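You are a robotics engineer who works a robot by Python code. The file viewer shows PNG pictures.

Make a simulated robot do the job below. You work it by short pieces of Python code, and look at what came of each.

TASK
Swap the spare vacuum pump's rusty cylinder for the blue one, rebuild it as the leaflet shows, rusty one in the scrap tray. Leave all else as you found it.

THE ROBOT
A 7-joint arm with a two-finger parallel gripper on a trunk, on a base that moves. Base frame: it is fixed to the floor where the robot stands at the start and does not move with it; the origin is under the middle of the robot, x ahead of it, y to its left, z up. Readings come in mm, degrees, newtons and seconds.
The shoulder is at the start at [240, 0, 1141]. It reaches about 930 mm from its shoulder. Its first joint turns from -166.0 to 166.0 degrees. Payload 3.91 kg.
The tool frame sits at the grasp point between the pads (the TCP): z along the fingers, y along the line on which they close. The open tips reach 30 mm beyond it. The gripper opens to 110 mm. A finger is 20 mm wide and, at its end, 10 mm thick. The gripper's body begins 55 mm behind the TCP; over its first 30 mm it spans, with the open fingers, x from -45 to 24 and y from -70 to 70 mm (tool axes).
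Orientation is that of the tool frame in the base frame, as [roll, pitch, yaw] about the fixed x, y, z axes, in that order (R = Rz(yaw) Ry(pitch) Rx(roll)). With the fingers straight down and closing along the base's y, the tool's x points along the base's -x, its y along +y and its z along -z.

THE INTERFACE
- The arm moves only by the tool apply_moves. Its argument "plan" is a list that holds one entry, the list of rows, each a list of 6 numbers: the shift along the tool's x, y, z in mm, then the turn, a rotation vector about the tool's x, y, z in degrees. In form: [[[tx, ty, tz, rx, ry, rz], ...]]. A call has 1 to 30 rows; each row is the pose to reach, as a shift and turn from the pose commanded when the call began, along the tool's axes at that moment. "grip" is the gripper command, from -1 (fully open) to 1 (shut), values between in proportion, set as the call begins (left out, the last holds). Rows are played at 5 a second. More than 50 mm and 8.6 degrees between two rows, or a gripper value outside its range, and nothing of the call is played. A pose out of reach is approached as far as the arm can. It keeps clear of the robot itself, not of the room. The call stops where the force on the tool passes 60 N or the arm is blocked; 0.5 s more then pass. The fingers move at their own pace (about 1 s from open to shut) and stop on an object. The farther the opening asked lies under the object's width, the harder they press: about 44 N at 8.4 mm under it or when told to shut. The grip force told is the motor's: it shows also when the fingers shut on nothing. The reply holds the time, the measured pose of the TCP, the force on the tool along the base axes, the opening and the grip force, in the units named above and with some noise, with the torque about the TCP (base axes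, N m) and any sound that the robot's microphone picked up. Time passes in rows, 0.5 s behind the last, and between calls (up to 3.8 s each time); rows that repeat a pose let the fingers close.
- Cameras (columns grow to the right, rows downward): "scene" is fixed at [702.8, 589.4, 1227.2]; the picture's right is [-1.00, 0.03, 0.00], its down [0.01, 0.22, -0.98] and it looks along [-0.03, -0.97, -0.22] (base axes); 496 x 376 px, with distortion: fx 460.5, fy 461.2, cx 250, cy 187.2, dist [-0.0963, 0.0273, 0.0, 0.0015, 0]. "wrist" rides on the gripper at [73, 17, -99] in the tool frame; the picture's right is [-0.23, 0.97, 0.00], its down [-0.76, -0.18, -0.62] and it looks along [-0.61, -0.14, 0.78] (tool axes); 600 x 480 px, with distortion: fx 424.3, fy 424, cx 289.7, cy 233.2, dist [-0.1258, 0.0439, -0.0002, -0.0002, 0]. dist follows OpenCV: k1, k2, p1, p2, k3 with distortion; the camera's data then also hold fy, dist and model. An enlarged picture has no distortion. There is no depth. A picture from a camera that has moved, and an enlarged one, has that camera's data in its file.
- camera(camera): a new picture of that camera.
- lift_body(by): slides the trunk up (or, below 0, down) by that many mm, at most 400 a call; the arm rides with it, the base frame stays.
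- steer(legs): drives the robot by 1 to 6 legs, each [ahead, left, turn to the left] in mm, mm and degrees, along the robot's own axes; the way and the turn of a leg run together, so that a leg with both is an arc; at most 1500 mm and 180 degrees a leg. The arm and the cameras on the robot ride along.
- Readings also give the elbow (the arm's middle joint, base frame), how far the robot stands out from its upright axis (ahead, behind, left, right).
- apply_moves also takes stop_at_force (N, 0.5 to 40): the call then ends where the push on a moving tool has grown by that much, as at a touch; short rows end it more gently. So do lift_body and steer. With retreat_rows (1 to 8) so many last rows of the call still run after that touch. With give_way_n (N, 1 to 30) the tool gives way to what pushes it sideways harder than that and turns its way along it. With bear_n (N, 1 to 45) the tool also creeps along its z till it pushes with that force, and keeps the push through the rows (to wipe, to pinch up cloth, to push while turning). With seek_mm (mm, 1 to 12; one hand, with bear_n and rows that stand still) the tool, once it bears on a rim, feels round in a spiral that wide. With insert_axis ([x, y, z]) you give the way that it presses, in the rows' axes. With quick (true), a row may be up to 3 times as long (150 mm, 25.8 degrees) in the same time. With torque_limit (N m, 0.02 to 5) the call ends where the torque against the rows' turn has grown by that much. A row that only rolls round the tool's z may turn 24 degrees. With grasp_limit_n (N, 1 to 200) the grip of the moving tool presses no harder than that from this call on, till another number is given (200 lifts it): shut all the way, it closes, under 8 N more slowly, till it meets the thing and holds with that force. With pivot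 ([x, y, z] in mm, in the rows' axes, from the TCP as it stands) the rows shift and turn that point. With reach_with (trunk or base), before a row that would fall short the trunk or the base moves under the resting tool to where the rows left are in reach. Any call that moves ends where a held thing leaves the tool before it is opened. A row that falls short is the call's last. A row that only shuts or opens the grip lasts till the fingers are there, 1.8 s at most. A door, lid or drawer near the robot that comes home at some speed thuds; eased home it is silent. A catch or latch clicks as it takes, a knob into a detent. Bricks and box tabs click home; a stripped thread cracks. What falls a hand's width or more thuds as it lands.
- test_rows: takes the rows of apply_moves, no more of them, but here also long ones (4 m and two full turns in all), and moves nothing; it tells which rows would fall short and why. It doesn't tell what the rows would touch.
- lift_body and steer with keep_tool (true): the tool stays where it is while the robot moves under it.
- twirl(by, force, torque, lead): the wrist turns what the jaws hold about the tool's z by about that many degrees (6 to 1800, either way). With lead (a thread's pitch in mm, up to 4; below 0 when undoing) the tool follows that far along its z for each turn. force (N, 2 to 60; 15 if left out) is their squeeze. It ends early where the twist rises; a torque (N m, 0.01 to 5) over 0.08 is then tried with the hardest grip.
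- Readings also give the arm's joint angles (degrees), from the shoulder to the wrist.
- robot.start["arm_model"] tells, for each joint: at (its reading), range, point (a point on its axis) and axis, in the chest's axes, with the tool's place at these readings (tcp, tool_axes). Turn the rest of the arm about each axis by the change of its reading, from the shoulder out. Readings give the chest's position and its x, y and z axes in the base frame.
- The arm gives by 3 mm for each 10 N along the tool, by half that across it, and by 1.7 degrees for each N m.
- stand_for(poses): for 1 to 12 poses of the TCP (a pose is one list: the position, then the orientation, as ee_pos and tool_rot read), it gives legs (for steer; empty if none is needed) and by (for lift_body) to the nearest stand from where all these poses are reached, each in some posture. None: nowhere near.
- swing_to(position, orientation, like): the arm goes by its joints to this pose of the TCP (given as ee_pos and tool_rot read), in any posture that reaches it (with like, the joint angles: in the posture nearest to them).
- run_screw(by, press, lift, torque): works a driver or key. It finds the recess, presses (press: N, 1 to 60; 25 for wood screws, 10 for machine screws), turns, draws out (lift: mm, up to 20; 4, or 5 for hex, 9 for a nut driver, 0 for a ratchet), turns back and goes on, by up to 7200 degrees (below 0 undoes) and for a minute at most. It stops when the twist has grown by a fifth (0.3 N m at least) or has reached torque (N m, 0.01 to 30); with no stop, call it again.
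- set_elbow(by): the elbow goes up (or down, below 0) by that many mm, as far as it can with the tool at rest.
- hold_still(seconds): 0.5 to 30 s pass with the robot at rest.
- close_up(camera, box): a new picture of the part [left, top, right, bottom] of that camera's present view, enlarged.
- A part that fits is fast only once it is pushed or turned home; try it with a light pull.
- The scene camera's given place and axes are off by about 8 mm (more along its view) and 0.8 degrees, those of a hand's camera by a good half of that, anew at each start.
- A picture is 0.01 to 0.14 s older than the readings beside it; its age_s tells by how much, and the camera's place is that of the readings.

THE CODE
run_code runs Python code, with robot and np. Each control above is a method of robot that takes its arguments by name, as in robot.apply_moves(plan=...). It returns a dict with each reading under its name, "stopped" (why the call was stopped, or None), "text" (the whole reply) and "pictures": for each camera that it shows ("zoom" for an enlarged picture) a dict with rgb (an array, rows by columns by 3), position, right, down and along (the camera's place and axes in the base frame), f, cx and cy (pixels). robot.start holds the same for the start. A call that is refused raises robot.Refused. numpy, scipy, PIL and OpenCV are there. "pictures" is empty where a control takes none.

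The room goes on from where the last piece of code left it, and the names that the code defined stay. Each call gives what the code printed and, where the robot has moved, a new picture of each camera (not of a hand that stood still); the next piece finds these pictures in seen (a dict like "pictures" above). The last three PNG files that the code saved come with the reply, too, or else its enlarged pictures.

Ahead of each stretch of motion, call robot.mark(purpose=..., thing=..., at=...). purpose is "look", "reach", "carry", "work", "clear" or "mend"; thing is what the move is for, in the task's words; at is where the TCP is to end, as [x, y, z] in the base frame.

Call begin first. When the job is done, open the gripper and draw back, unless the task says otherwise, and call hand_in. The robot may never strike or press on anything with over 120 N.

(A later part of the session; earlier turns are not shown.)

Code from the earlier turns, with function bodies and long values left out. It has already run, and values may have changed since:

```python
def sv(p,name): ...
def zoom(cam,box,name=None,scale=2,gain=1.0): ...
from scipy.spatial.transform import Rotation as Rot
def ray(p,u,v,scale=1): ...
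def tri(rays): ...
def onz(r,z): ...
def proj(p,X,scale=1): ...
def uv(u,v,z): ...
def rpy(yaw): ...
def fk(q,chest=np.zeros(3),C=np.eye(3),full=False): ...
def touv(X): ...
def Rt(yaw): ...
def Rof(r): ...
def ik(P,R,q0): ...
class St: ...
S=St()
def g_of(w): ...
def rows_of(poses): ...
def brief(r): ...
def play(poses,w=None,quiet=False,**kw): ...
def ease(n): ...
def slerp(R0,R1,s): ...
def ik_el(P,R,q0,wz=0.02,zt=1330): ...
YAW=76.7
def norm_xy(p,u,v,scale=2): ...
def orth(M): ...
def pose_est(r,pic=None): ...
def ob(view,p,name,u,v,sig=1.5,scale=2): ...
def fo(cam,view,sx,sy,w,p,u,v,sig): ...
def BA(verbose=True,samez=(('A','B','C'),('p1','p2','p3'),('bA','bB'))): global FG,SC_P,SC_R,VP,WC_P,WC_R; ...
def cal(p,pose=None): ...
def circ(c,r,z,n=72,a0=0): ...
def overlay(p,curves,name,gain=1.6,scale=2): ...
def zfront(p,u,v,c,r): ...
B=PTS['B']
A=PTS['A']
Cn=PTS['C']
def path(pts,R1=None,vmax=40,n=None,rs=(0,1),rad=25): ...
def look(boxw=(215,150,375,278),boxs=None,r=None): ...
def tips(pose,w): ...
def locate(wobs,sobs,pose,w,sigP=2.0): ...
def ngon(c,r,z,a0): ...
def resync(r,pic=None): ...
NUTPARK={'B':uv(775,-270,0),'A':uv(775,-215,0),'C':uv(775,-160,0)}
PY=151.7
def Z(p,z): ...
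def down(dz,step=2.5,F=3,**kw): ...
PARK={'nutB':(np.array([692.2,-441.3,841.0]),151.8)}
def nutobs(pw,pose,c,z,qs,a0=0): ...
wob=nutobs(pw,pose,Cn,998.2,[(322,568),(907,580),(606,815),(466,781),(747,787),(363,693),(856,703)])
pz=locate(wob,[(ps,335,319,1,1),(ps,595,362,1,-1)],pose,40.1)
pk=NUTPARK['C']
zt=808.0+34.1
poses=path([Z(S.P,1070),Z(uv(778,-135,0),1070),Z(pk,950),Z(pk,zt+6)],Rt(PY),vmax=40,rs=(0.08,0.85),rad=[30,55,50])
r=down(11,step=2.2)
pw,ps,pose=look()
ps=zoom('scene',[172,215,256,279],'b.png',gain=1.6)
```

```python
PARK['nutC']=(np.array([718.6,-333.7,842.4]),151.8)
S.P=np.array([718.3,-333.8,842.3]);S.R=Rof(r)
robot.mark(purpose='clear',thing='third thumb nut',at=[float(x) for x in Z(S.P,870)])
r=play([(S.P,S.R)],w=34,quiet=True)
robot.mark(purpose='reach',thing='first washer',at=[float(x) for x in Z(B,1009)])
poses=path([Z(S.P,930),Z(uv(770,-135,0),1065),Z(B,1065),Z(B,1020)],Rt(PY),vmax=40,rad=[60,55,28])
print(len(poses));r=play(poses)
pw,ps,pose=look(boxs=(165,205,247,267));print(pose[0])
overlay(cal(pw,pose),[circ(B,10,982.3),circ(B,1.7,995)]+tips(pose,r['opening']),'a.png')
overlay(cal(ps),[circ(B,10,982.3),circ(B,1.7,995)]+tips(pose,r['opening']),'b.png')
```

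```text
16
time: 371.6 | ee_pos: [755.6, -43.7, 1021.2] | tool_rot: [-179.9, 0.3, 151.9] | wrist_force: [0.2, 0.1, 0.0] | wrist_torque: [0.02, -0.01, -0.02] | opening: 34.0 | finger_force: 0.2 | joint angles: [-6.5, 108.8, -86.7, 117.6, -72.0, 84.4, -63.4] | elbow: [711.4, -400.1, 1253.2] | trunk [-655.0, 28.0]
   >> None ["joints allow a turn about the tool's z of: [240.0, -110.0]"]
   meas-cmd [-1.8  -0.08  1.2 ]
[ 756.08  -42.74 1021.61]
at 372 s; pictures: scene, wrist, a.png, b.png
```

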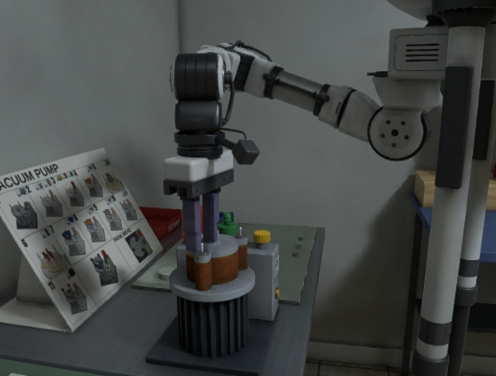

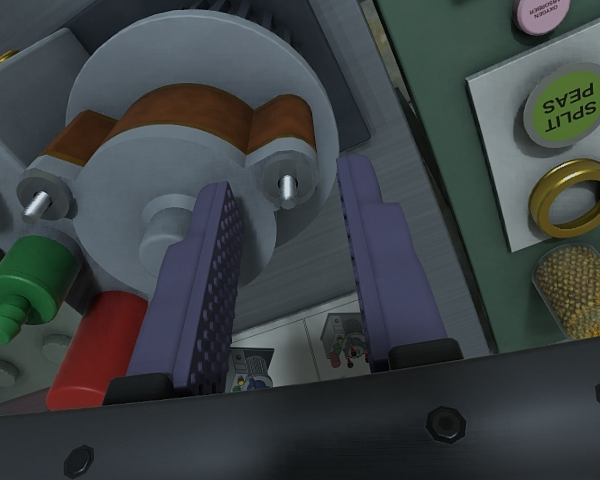

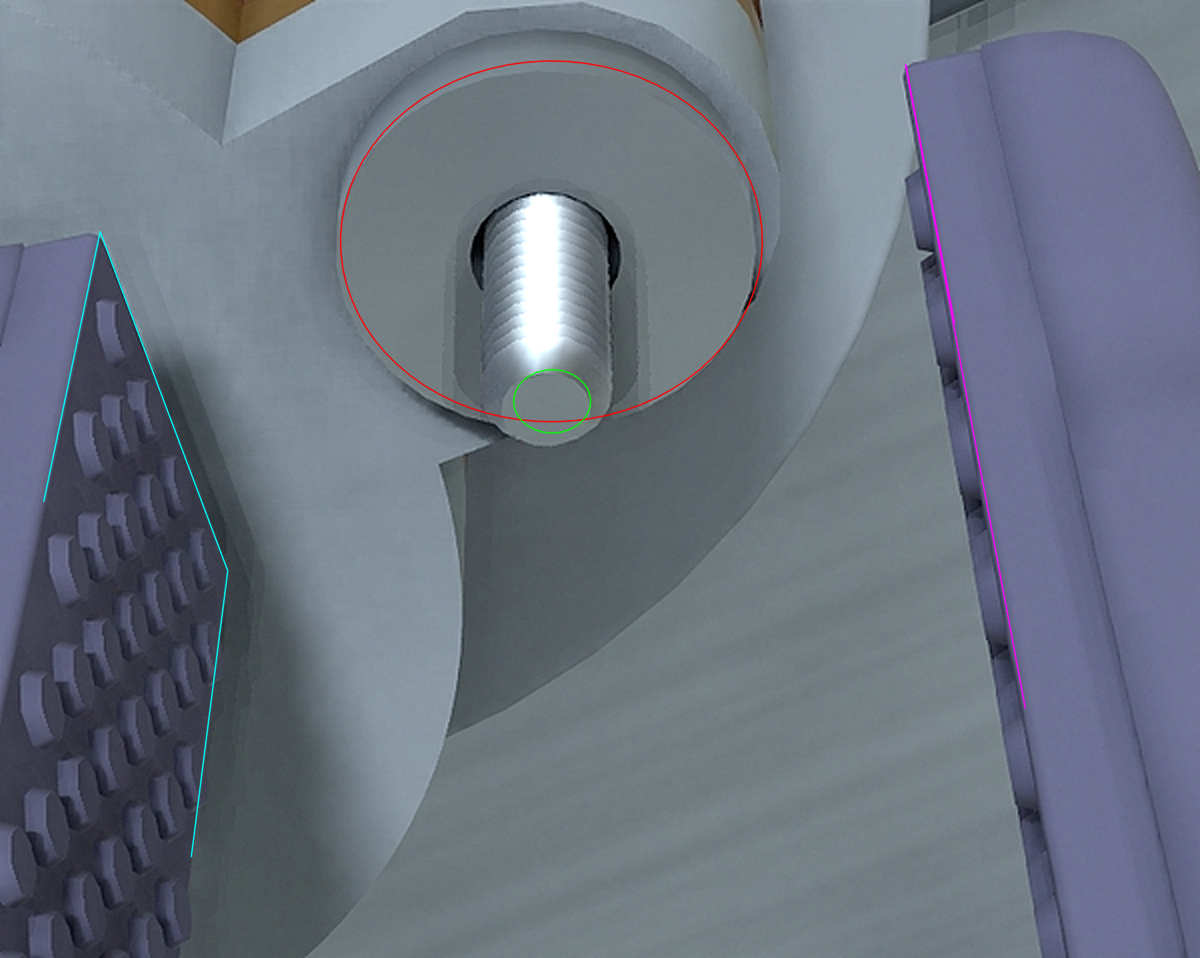

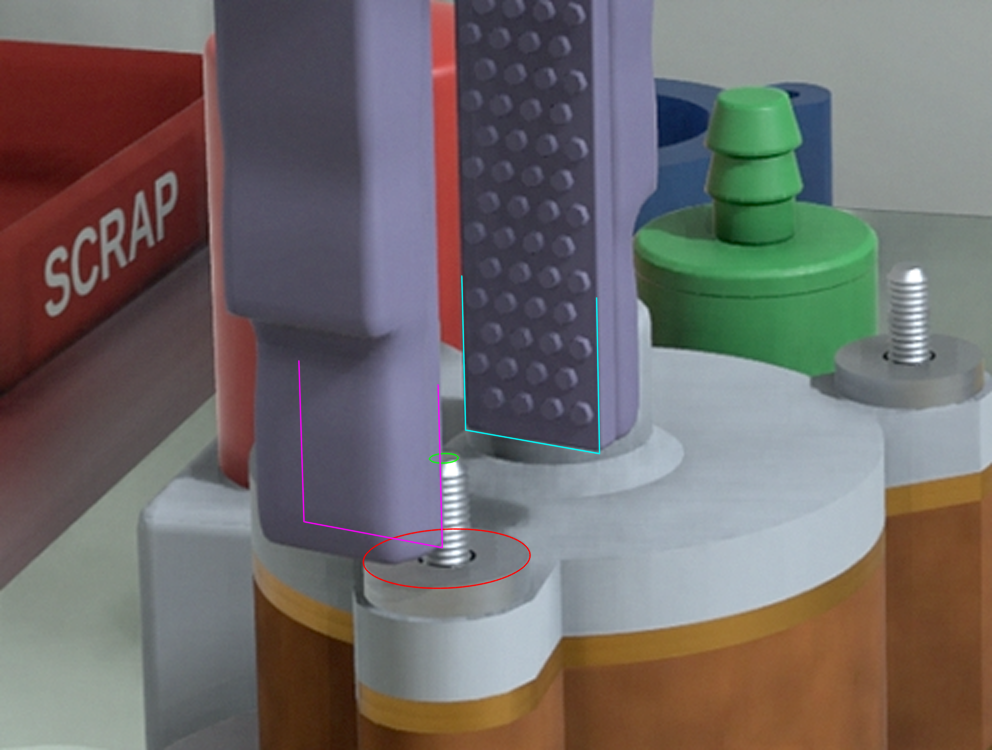

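```python
pz=locate([(pw,547,408,Z(B,995))],[(ps,601,452,1,-1),(ps,466,430,-1,-1)],pose,34.0)
print(pz[0],pz[0]-S.P,Rot.from_matrix(pz[1]).as_euler('xyz',degrees=True))
def sync(pz,k=0.2):
    S.P=pz[0]+k*(S.P-pz[0]);S.R=pz[1]
def touch(xy,zexp,R,over=4,slow=4,step=1.3,fast=4.5,F=2.5,**kw):
    P0=S.P.copy();z1=zexp+slow;poses=[]
    if P0[2]>z1+0.5:
        n=max(2,int(np.ceil((P0[2]-z1)/fast)))
        for i in range(1,n+1):
            s=i/n;sl=min(1,s*n/min(n,3))
            poses.append((np.array([P0[0]+sl*(xy[0]-P0[0]),P0[1]+sl*(xy[1]-P0[1]),P0[2]+s*(z1-P0[2])]),slerp(S.R,R,sl)))
    else: z1=P0[2]
    m=int(np.ceil((z1-(zexp-over))/step))
    for i in range(1,m+1): poses.append((Z(xy,z1-i*step),R))
    r=play(poses,stop_at_force=F,**kw)
    if r['stopped']: S.P=Z(S.P,r['ee_pos'][2])
    return r
sync(pz)
r=touch(B,1008.7,Rt(PY),w=28)
pw,ps,pose=look(boxs=(165,215,247,277));print(pose[0])
ref=(Z(B,1008.7),pose[1])
overlay(cal(pw,ref),[circ(B,10,982.3),circ(B,1.7,995)],'a.png')
overlay(cal(ps),[circ(B,10,982.3),circ(B,1.7,995)]+tips(ref,r['opening']),'b.png')
```

```text
resid [-0.01 -0.06 -0.19  0.46  0.27 -0.38]
[ 755.87  -42.27 1021.76] [-1.53  1.34  1.76] [-179.89    0.28  151.94]
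time: 373.2 | ee_pos: [757.6, -43.8, 1008.6] | tool_rot: [179.8, 0.0, 151.5] | wrist_force: [0.7, -0.4, 0.3] | wrist_torque: [0.0, 0.0, 0.01] | opening: 27.8 | finger_force: 0.0 | joint angles: [-6.4, 107.8, -88.1, 118.1, -73.5, 83.1, -63.0] | elbow: [713.9, -405.4, 1246.5] | trunk [-649.0, 33.0]
   >> stopped in row 6: the force on the tool changed by as much as was asked; the commanded pose now lies on the row's line, as far along as the tool got ["joints allow a turn about the tool's z of: [240.0, -110.0]", "stopped in row 6: the force on the tool changed by as much as was asked; the commanded pose now lies on the row's line, as far along as the tool got"]
   meas-cmd [ 0.2  -0.18  5.  ]
[ 757.3   -44.13 1008.52]
at 373 s; pictures: scene, wrist, a.png, b.png
```

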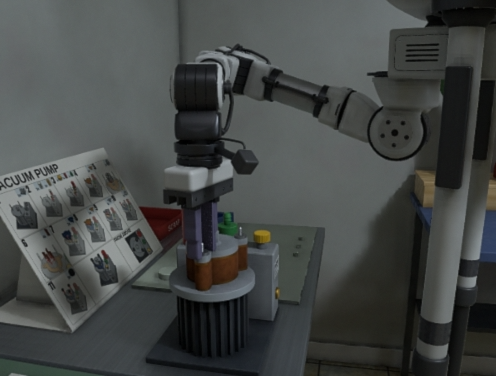

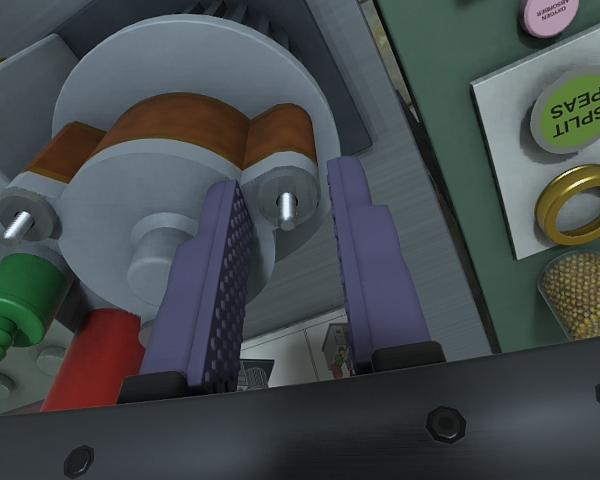

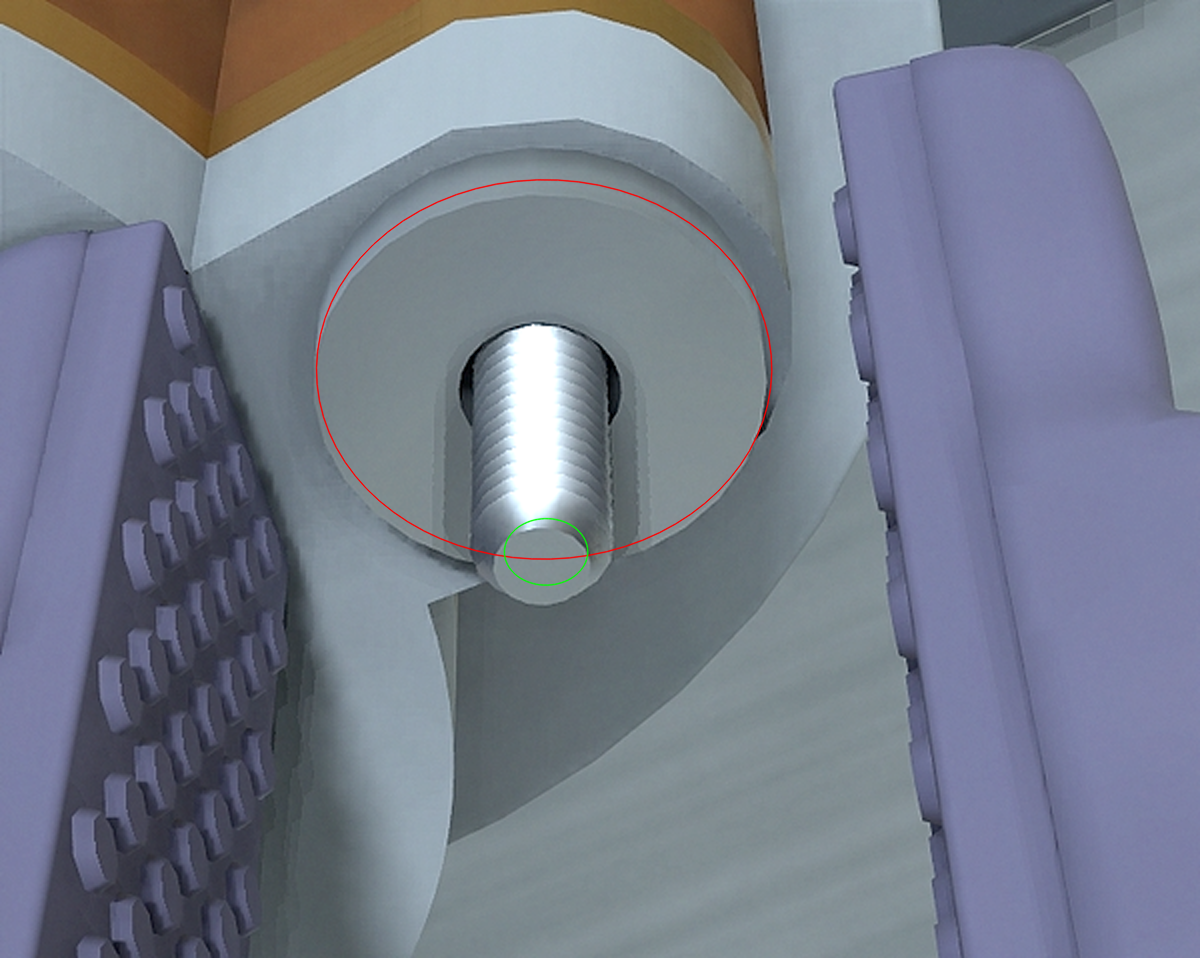

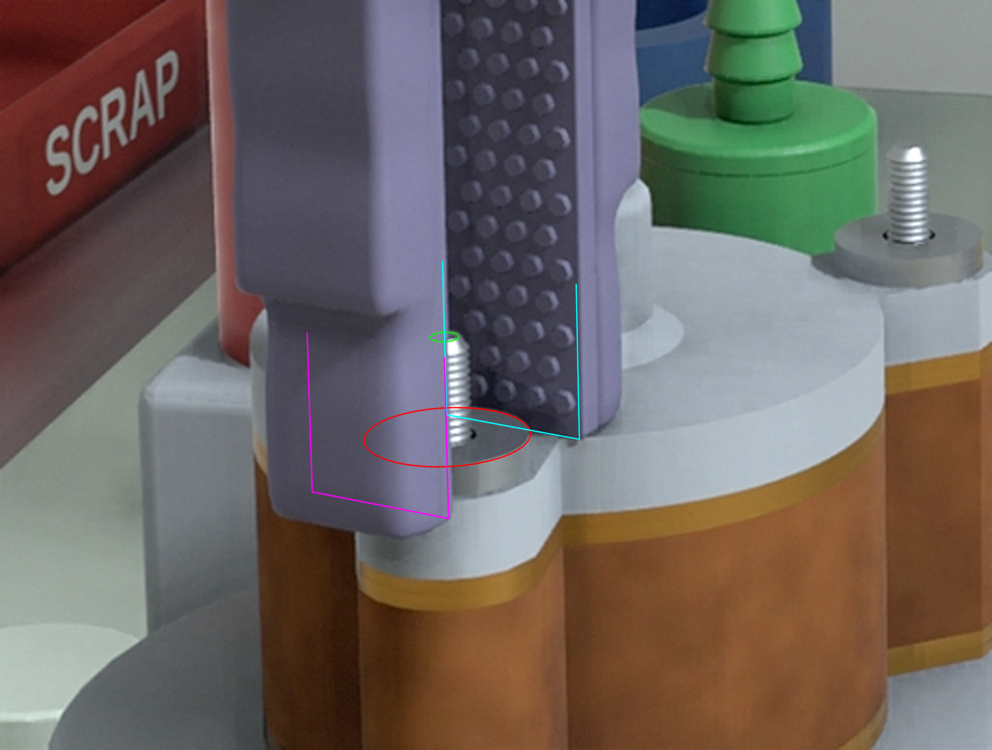

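```python
P=S.P+[0,0,0.6]
r=play([(P,S.R)]*5,w=0,grasp_limit_n=15)
pw,ps,pose=look(boxs=(165,215,247,277));print(pose[0])
overlay(cal(pw,ref),[circ(B,10,982.3),circ(B,1.7,995)],'c.png')
if 17<r['opening']<21:
    robot.mark(purpose='carry',thing='first washer to the mat',at=[float(x) for x in uv(830,-300,838.6)])
    r=play(path([S.P+[0,0,22]],vmax=6))
    pw,ps,pose=look(boxs=(165,205,247,267));print(pose[0])
    overlay(cal(pw,pose),tips(pose,r['opening']),'a.png')
    overlay(cal(ps),tips(pose,r['opening']),'b.png')
```

```text
time: 375.2 | ee_pos: [756.5, -43.5, 1009.8] | tool_rot: [179.8, 0.0, 151.5] | wrist_force: [0.0, 0.0, 0.5] | wrist_torque: [-0.01, 0.0, -0.05] | opening: 18.2 | finger_force: 12.1 | joint angles: [-6.4, 107.9, -88.0, 117.9, -73.4, 83.2, -63.2] | elbow: [713.9, -405.4, 1246.5] | trunk [-649.0, 33.0]
   >> None ['mean force: [0.26, 0.0, -0.03]', "joints allow a turn about the tool's z of: [240.0, -110.0]"]
   meas-cmd [-0.9   0.12  0.6 ]
[ 757.1   -43.93 1009.22]
time: 376.8 | ee_pos: [758.4, -43.5, 1031.9] | tool_rot: [179.8, 0.0, 151.5] | wrist_force: [0.3, 0.8, 0.3] | wrist_torque: [0.02, -0.03, 0.01] | opening: 18.2 | finger_force: 12.3 | joint angles: [-6.1, 109.1, -85.6, 117.1, -71.1, 84.9, -63.8] | elbow: [708.6, -402.1, 1253.4] | trunk [-649.0, 33.0]
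   >> None ["joints allow a turn about the tool's z of: [240.0, -110.0]"]
   meas-cmd [1.   0.12 0.7 ]
[ 757.9   -43.48 1031.02]
at 377 s; pictures: scene, wrist, c.png, a.png, b.png
```

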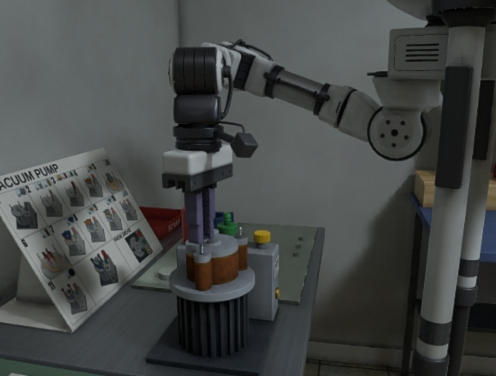

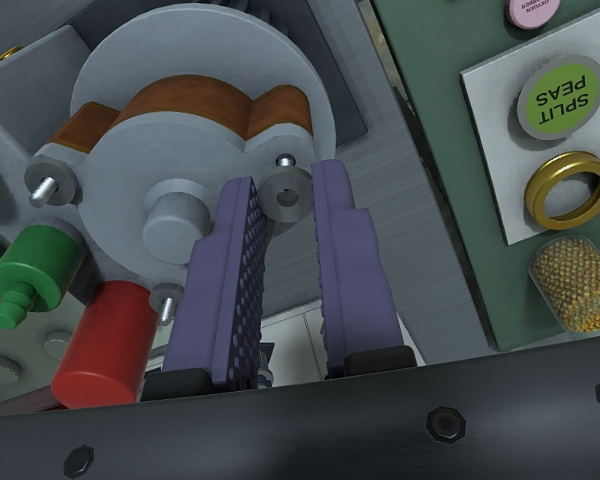

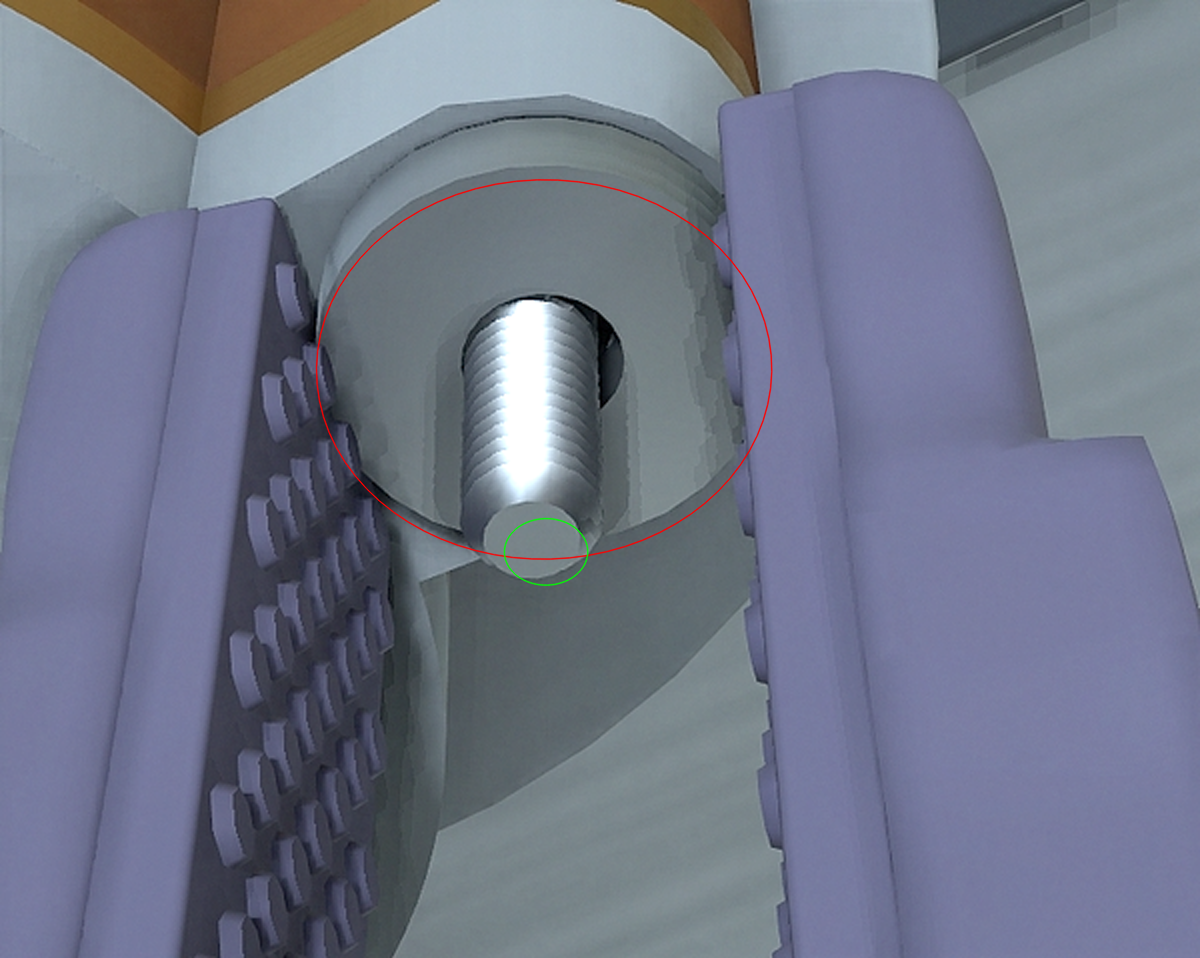

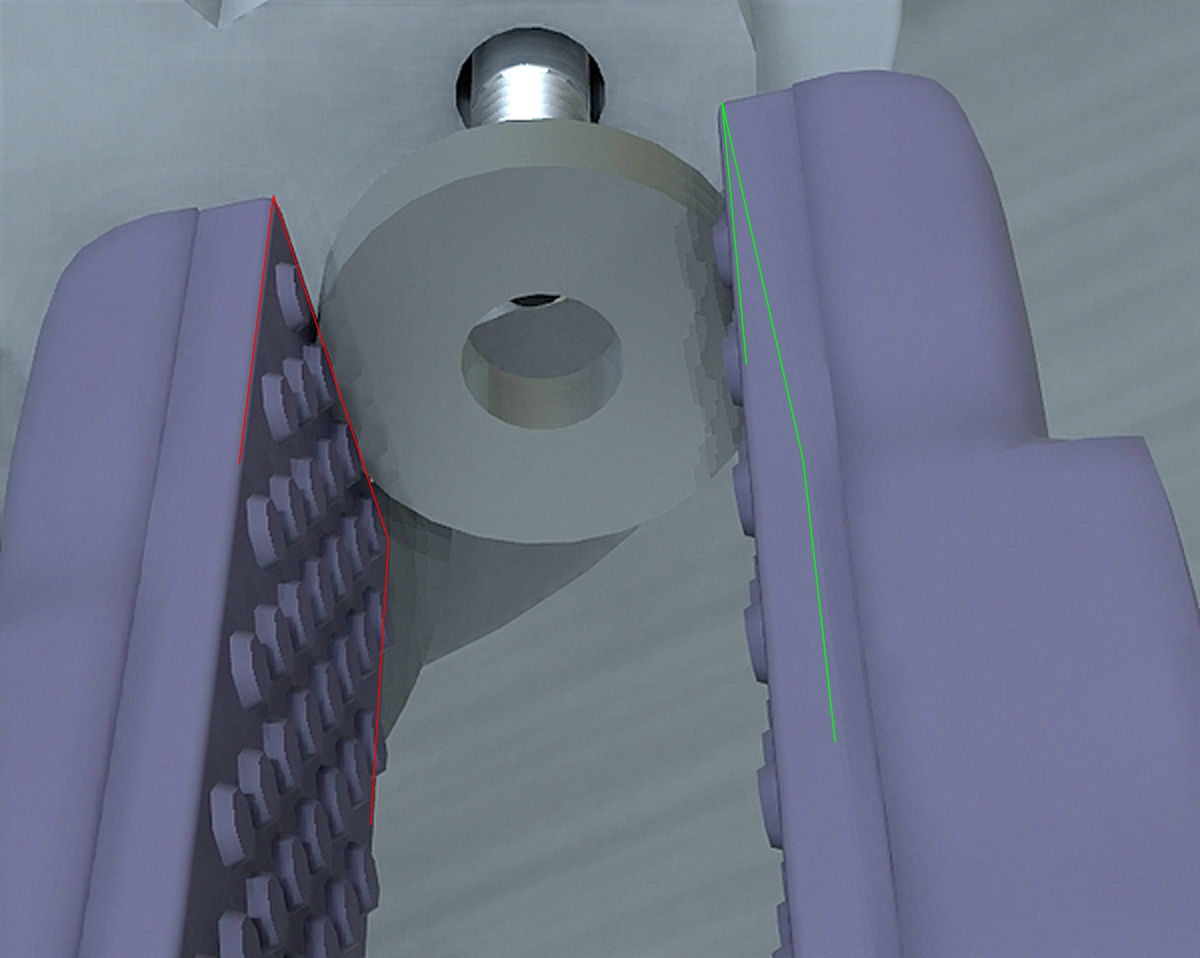

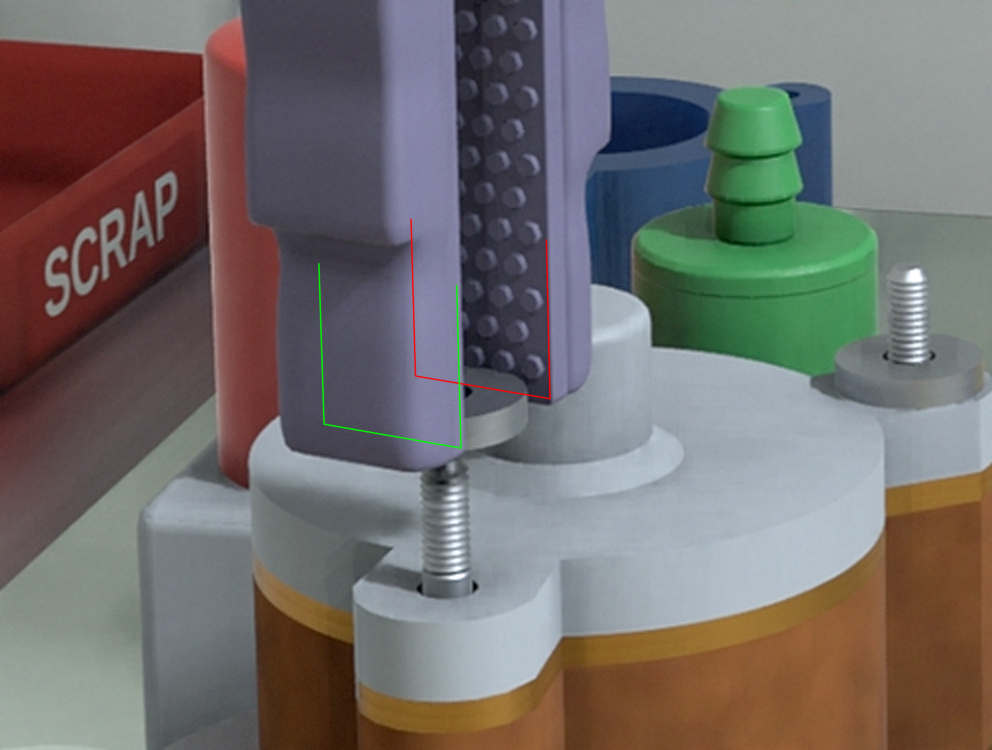

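```python
WP={'B':uv(830,-300,0),'A':uv(830,-250,0),'C':uv(830,-200,0)}
def park_washer(k):
    pk=WP[k]
    poses=path([Z(S.P,1062),Z(uv(800,-130,0),1062),Z(pk,930),Z(pk,845)],Rt(PY),vmax=40,rad=[25,60,55])
    r=play(poses)
    r=touch(pk,838.6,Rt(PY),slow=3)
    return r
r=park_washer('B')
pw,ps,pose=look();print(pose[0])
overlay(cal(pw,pose),tips(pose,r['opening']),'a.png',gain=2.5)
```

```text
time: 380.7 | ee_pos: [736.1, -483.2, 841.4] | tool_rot: [179.8, 0.0, 151.5] | wrist_force: [0.4, 0.0, -0.5] | wrist_torque: [0.01, 0.03, -0.01] | opening: 18.2 | finger_force: 11.8 | joint angles: [58.9, 82.8, -100.1, 121.8, -101.3, 85.2, -122.9] | elbow: [403.5, -626.6, 1083.8] | trunk [-649.0, 33.0]
   >> None ["joints allow a turn about the tool's z of: [300.0, -50.0]"]
   meas-cmd [-2.62 -0.31 -3.6 ]
time: 382.3 | ee_pos: [738.6, -483.8, 839.9] | tool_rot: [179.8, 0.0, 151.5] | wrist_force: [-0.1, -1.1, -1.1] | wrist_torque: [0.05, 0.0, 0.02] | opening: 18.2 | finger_force: 12.1 | joint angles: [58.8, 82.6, -100.5, 121.6, -101.7, 84.8, -122.9] | elbow: [404.1, -626.1, 1083.4] | trunk [-650.0, 33.0]
   >> stopped in row 6: the force on the tool changed by as much as was asked; the commanded pose now lies on the row's line, as far along as the tool got ["joints allow a turn about the tool's z of: [300.0, -50.0]", "stopped in row 6: the force on the tool changed by as much as was asked; the commanded pose now lies on the row's line, as far along as the tool got"]
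   meas-cmd [-0.12 -0.91  6.1 ]
[ 738.35 -483.93  838.87]
at 382 s; pictures: scene, wrist, a.png
```

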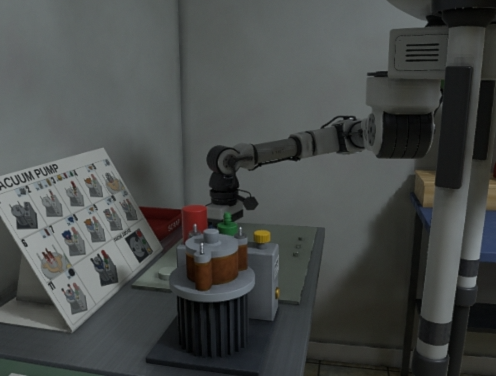

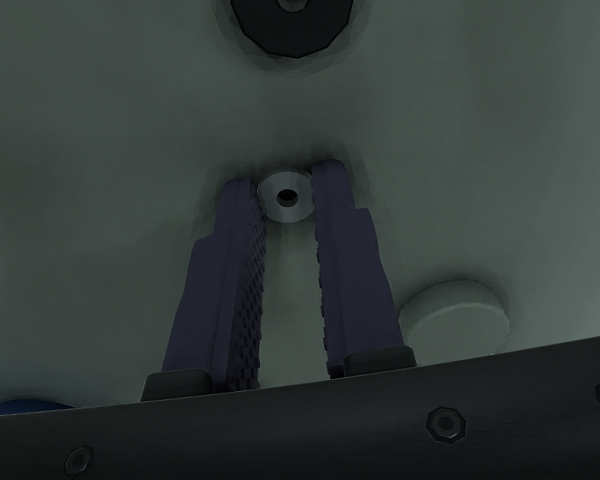

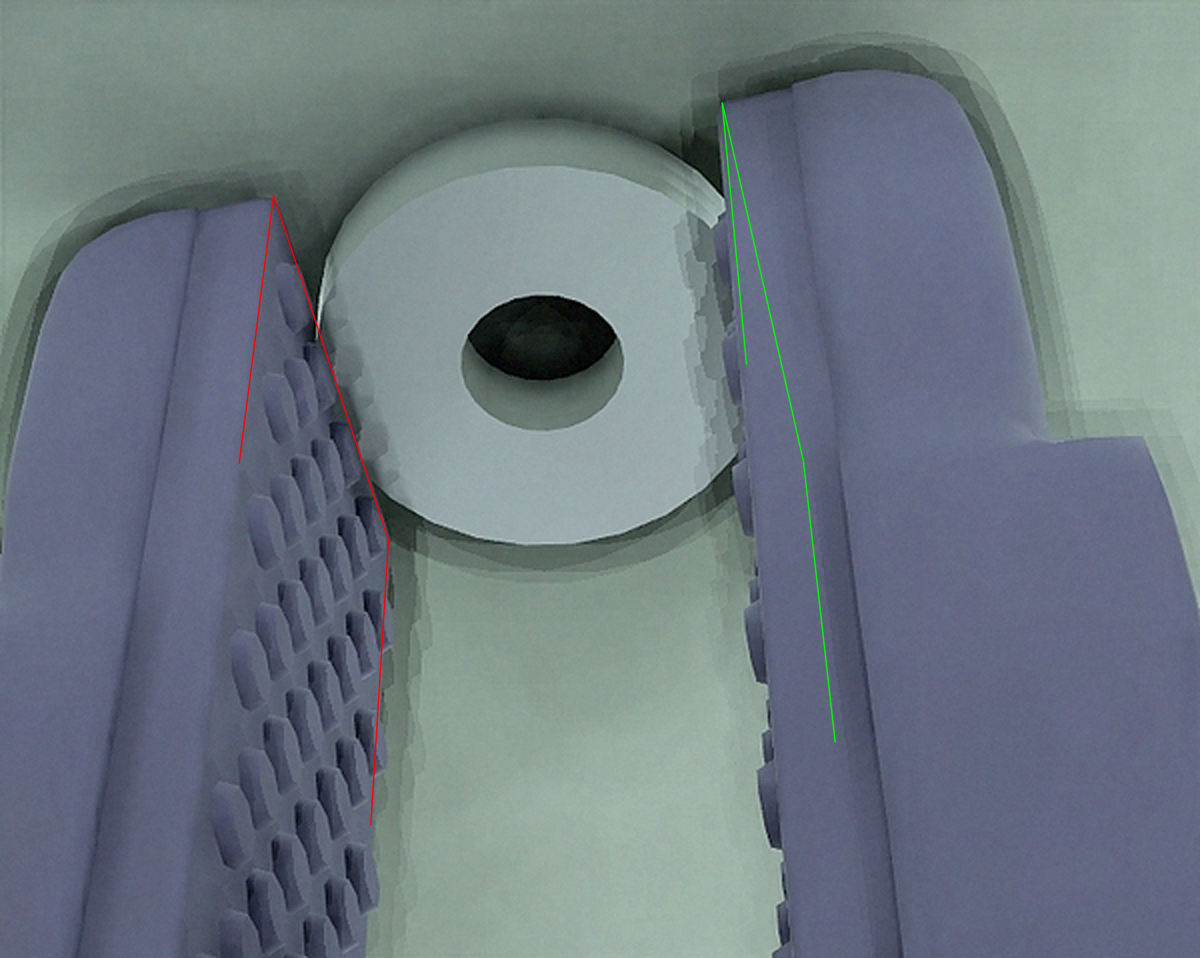

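```python
def ease(n):
    t=(np.arange(n)+0.5)
    a=min(2.5,n*0.4);b=min(5.0,n*0.6)
    v=np.minimum(1,np.minimum(np.sin(np.clip(t/a,0,1)*np.pi/2),np.sin(np.clip((n-t)/b,0,1)*np.pi/2)**2))
    s=np.cumsum(v);return s/s[-1]
_path=path
def path(pts,R1=None,vmax=40,n=None,rs=(0,1),rad=25):
    if n is None:
        n=len(_path(pts,R1,vmax,None,rs,rad))+1
    return _path(pts,R1,vmax,n,rs,rad)
def settle_xy(r,pose,wt=0.5):
    S.P=wt*pose[0]+(1-wt)*np.array([S.P[0],S.P[1],pose[0][2]]);S.R=Rof(r)
settle_xy(r,pose)
PARK['wB']=(S.P.copy(),151.5)
robot.mark(purpose='clear',thing='first washer',at=[float(x) for x in Z(S.P,870)])
r=play([(S.P,S.R)],w=32,quiet=True)
robot.mark(purpose='reach',thing='second washer',at=[float(x) for x in Z(A,1009)])
poses=path([Z(S.P,930),Z(uv(760,-140,0),1062),Z(A,1062),Z(A,1020)],Rt(PY),vmax=42,rad=[60,55,25])
print(len(poses));r=play(poses)
pw,ps,pose=look(boxs=(200,200,282,262));print(pose[0])
overlay(cal(pw,pose),[circ(A,10,982.3),circ(A,1.7,995)]+tips(pose,r['opening']),'a.png')
overlay(cal(ps),[circ(A,10,982.3),circ(A,1.7,995)]+tips(pose,r['opening']),'b.png')
```

```text
17
time: 386.7 | ee_pos: [699.6, -115.4, 1020.5] | tool_rot: [180.0, -0.3, 151.5] | wrist_force: [-0.1, -1.1, 0.5] | wrist_torque: [-0.03, 0.03, -0.01] | opening: 31.8 | finger_force: 0.0 | joint angles: [7.5, 105.9, -80.3, 132.9, -71.6, 86.0, -60.6] | elbow: [674.6, -477.2, 1236.9] | trunk [-650.0, 33.0]
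   >> None ["joints allow a turn about the tool's z of: [240.0, -110.0]"]
   meas-cmd [-1.61  0.91  0.5 ]
[ 700.19 -115.51 1020.31]
at 387 s; pictures: scene, wrist, a.png, b.png
```

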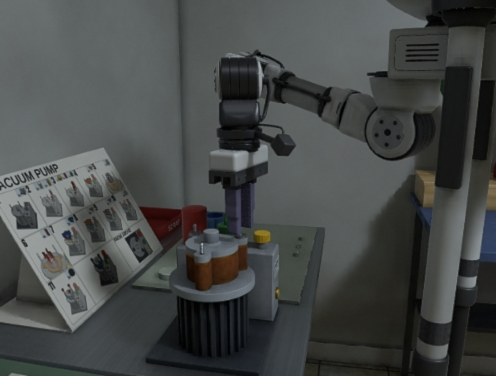

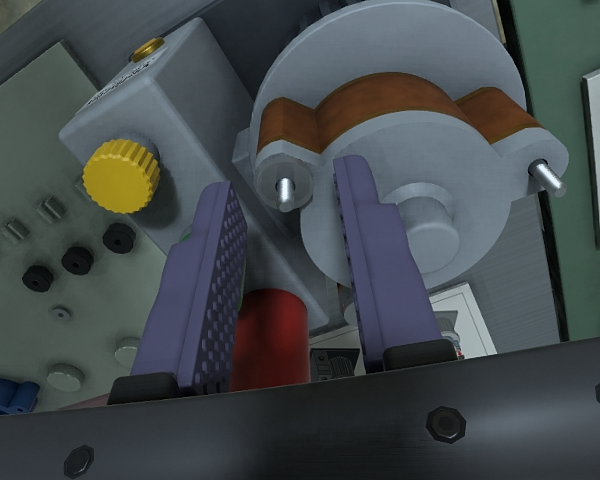

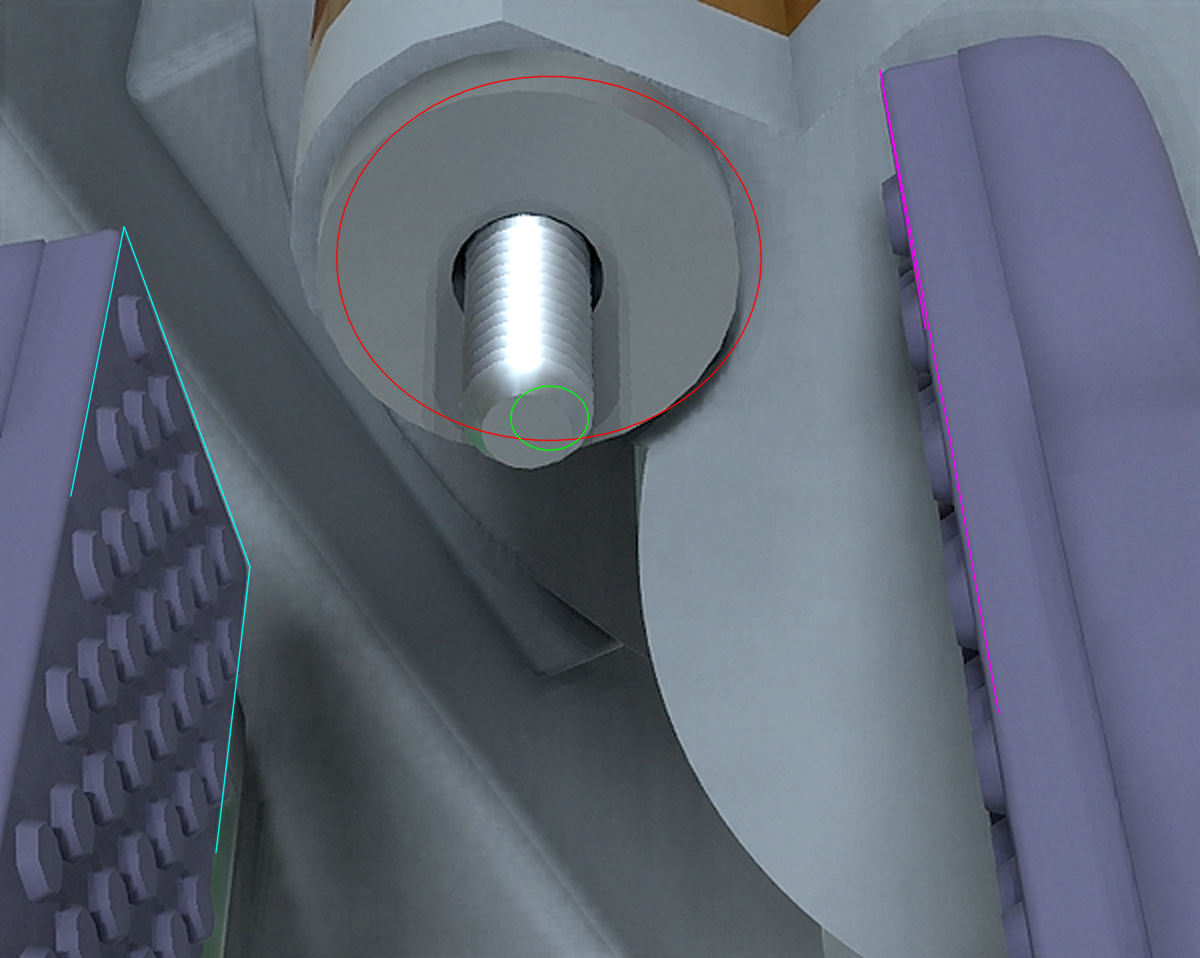

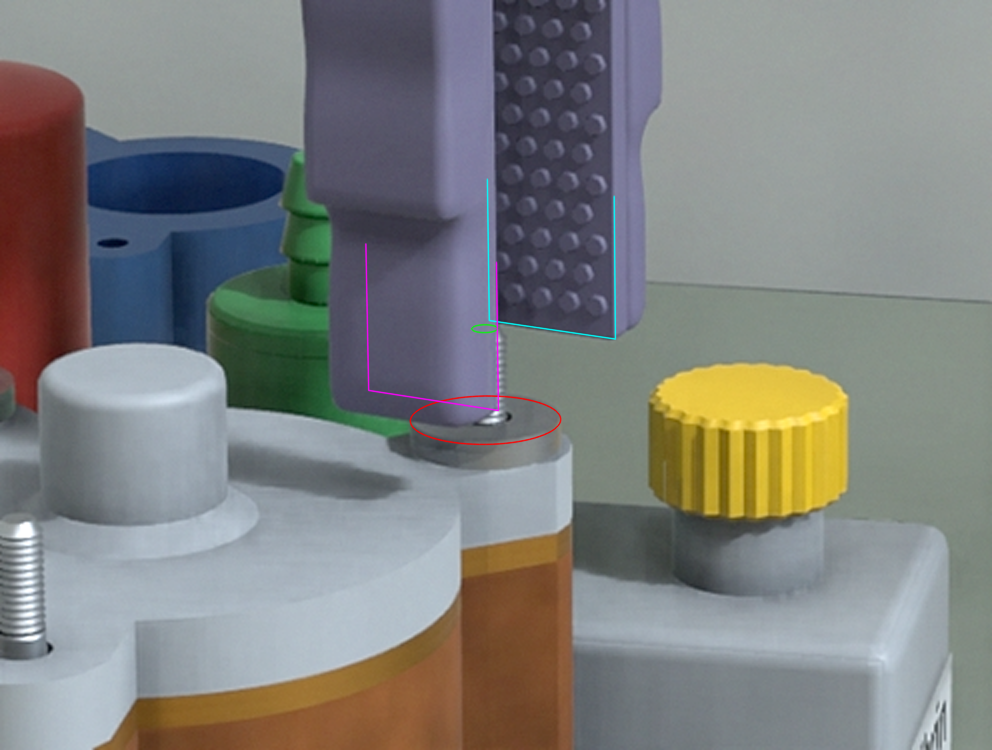

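```python
pz=locate([(pw,527,431,Z(A,995))],[(ps,615,338,1,-1)],pose,32.0)
print(pz[0],pz[0]-S.P,Rot.from_matrix(pz[1]).as_euler('xyz',degrees=True))
sync(pz)
def grab_washer(c):
    r=touch(c,1008.7,Rt(PY),w=28)
    if not(r['stopped'] and abs(r['ee_pos'][2]-1008.7)<1.8): print('no proper touch');return r,False
    S.P=Z(S.P,1008.7)
    r=play([(S.P+[0,0,0.6],S.R)]*5,w=0,grasp_limit_n=15)
    return r,17<r['opening']<21
r,ok=grab_washer(A)
pw,ps,pose=look(boxs=(200,200,282,262));print(pose[0],ok)
ref=(Z(A,1009.3),pose[1])
overlay(cal(pw,ref),[circ(A,10,982.3),circ(A,1.7,995)],'a.png')
```

```text
resid [-0.04 -0.23  0.35  0.3 ]
[ 700.18 -114.18 1020.66] [-1.03  2.12  0.66] [179.98  -0.31 151.46]
time: 388.7 | ee_pos: [701.3, -117.5, 1009.4] | tool_rot: [-179.9, 0.5, 152.0] | wrist_force: [0.5, -0.3, 1.1] | wrist_torque: [-0.01, 0.01, 0.02] | opening: 28.2 | finger_force: 0.1 | joint angles: [7.4, 105.4, -82.0, 133.5, -73.6, 85.4, -60.8] | elbow: [676.9, -475.9, 1236.6] | trunk [-649.0, 33.0]
   >> stopped in row 7: the force on the tool changed by as much as was asked; the commanded pose now lies on the row's line, as far along as the tool got ["joints allow a turn about the tool's z of: [240.0, -110.0]", "stopped in row 7: the force on the tool changed by as much as was asked; the commanded pose now lies on the row's line, as far along as the tool got"]
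   meas-cmd [ 0.09 -1.19  5.8 ]
time: 390.9 | ee_pos: [702.3, -118.0, 1010.2] | tool_rot: [-179.8, 0.5, 152.0] | wrist_force: [0.1, 0.7, -0.7] | wrist_torque: [0.02, 0.0, 0.01] | opening: 18.5 | finger_force: 11.5 | joint angles: [7.4, 105.5, -81.9, 133.5, -73.5, 85.4, -60.8] | elbow: [673.5, -477.0, 1235.6] | trunk [-649.0, 33.0]
   >> None ['mean force: [0.08, -0.05, -0.09]', "joints allow a turn about the tool's z of: [240.0, -110.0]"]
   meas-cmd [ 1.09 -1.69  0.9 ]
[ 702.04 -118.14 1010.05] True
at 391 s; pictures: scene, wrist, a.png
```

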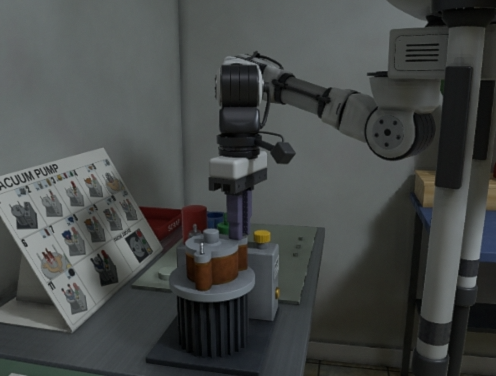

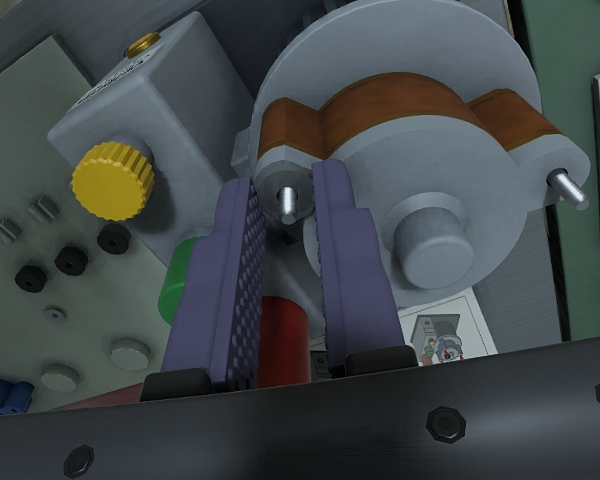

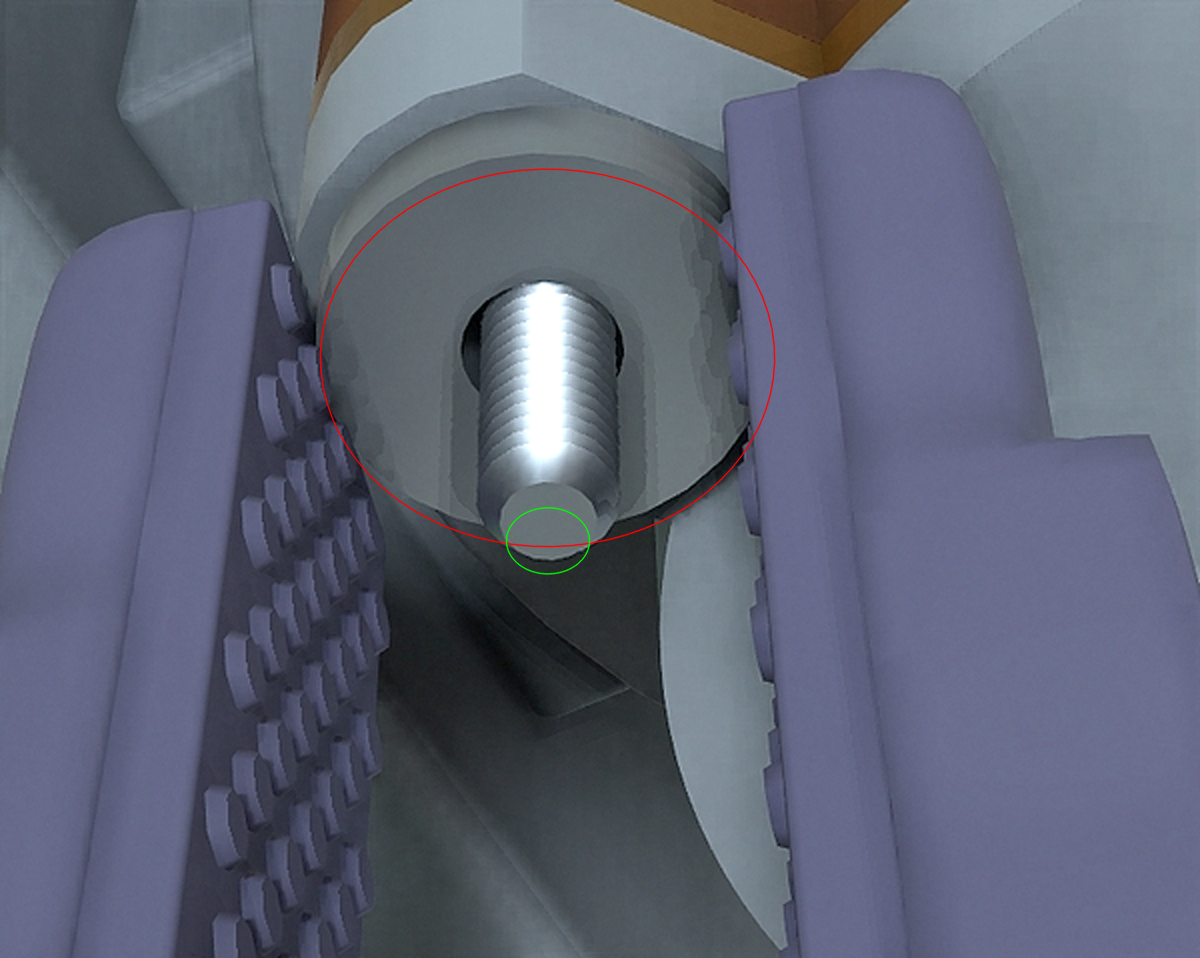

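```python
def lift_then(dz,steps,pts,R1=None,**kw):
    P0=S.P.copy();pre=[(P0+[0,0,dz*s],S.R) for s in steps]
    S.P=P0+[0,0,dz]
    poses=path(pts,R1,**kw);S.P=P0
    return pre+poses
def park_washer(k):
    pk=WP[k]
    robot.mark(purpose='carry',thing='washer to the mat',at=[float(x) for x in Z(pk,838.6)])
    poses=lift_then(20,[0.15,0.4,0.7,1.0],[Z(S.P,1062),Z(uv(790,-130,0),1062),Z(pk,930),Z(pk,848)],Rt(PY),vmax=42,rad=[28,60,55])
    r=play(poses)
    if r['stopped'] or r['opening']<16: return r
    r=touch(pk,838.6,Rt(PY),slow=3)
    return r
S.R=slerp(S.R,Rof(r),0.6)
r=park_washer('A')
pw,ps,pose=look();print(pose[0])
overlay(cal(pw,pose),tips(pose,r['opening']),'a.png',gain=2.5)
```

```text
time: 395.0 | ee_pos: [751.4, -436.3, 847.2] | tool_rot: [-179.7, 0.0, 152.0] | wrist_force: [-1.0, 0.4, 0.5] | wrist_torque: [0.01, -0.01, -0.02] | opening: 18.5 | finger_force: 11.6 | joint angles: [52.7, 82.6, -99.3, 124.1, -101.4, 86.8, -114.8] | elbow: [444.3, -624.9, 1081.8] | trunk [-649.0, 33.0]
   >> None ["joints allow a turn about the tool's z of: [290.0, -60.0]"]
   meas-cmd [ 1.17 -2.06 -0.8 ]
time: 396.7 | ee_pos: [751.1, -433.9, 838.1] | tool_rot: [-179.7, 0.1, 152.0] | wrist_force: [0.2, -0.1, -0.5] | wrist_torque: [-0.03, 0.0, 0.02] | opening: 18.5 | finger_force: 13.1 | joint angles: [52.6, 82.1, -100.5, 123.8, -102.5, 86.0, -114.9] | elbow: [444.0, -624.5, 1077.1] | trunk [-648.0, 34.0]
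   >> stopped in row 6: the force on the tool changed by as much as was asked; the commanded pose now lies on the row's line, as far along as the tool got ["joints allow a turn about the tool's z of: [300.0, -60.0]", "stopped in row 6: the force on the tool changed by as much as was asked; the commanded pose now lies on the row's line, as far along as the tool got"]
   meas-cmd [0.87 0.34 4.3 ]
[ 750.94 -433.81  838.41]
at 397 s; pictures: scene, wrist, a.png
```

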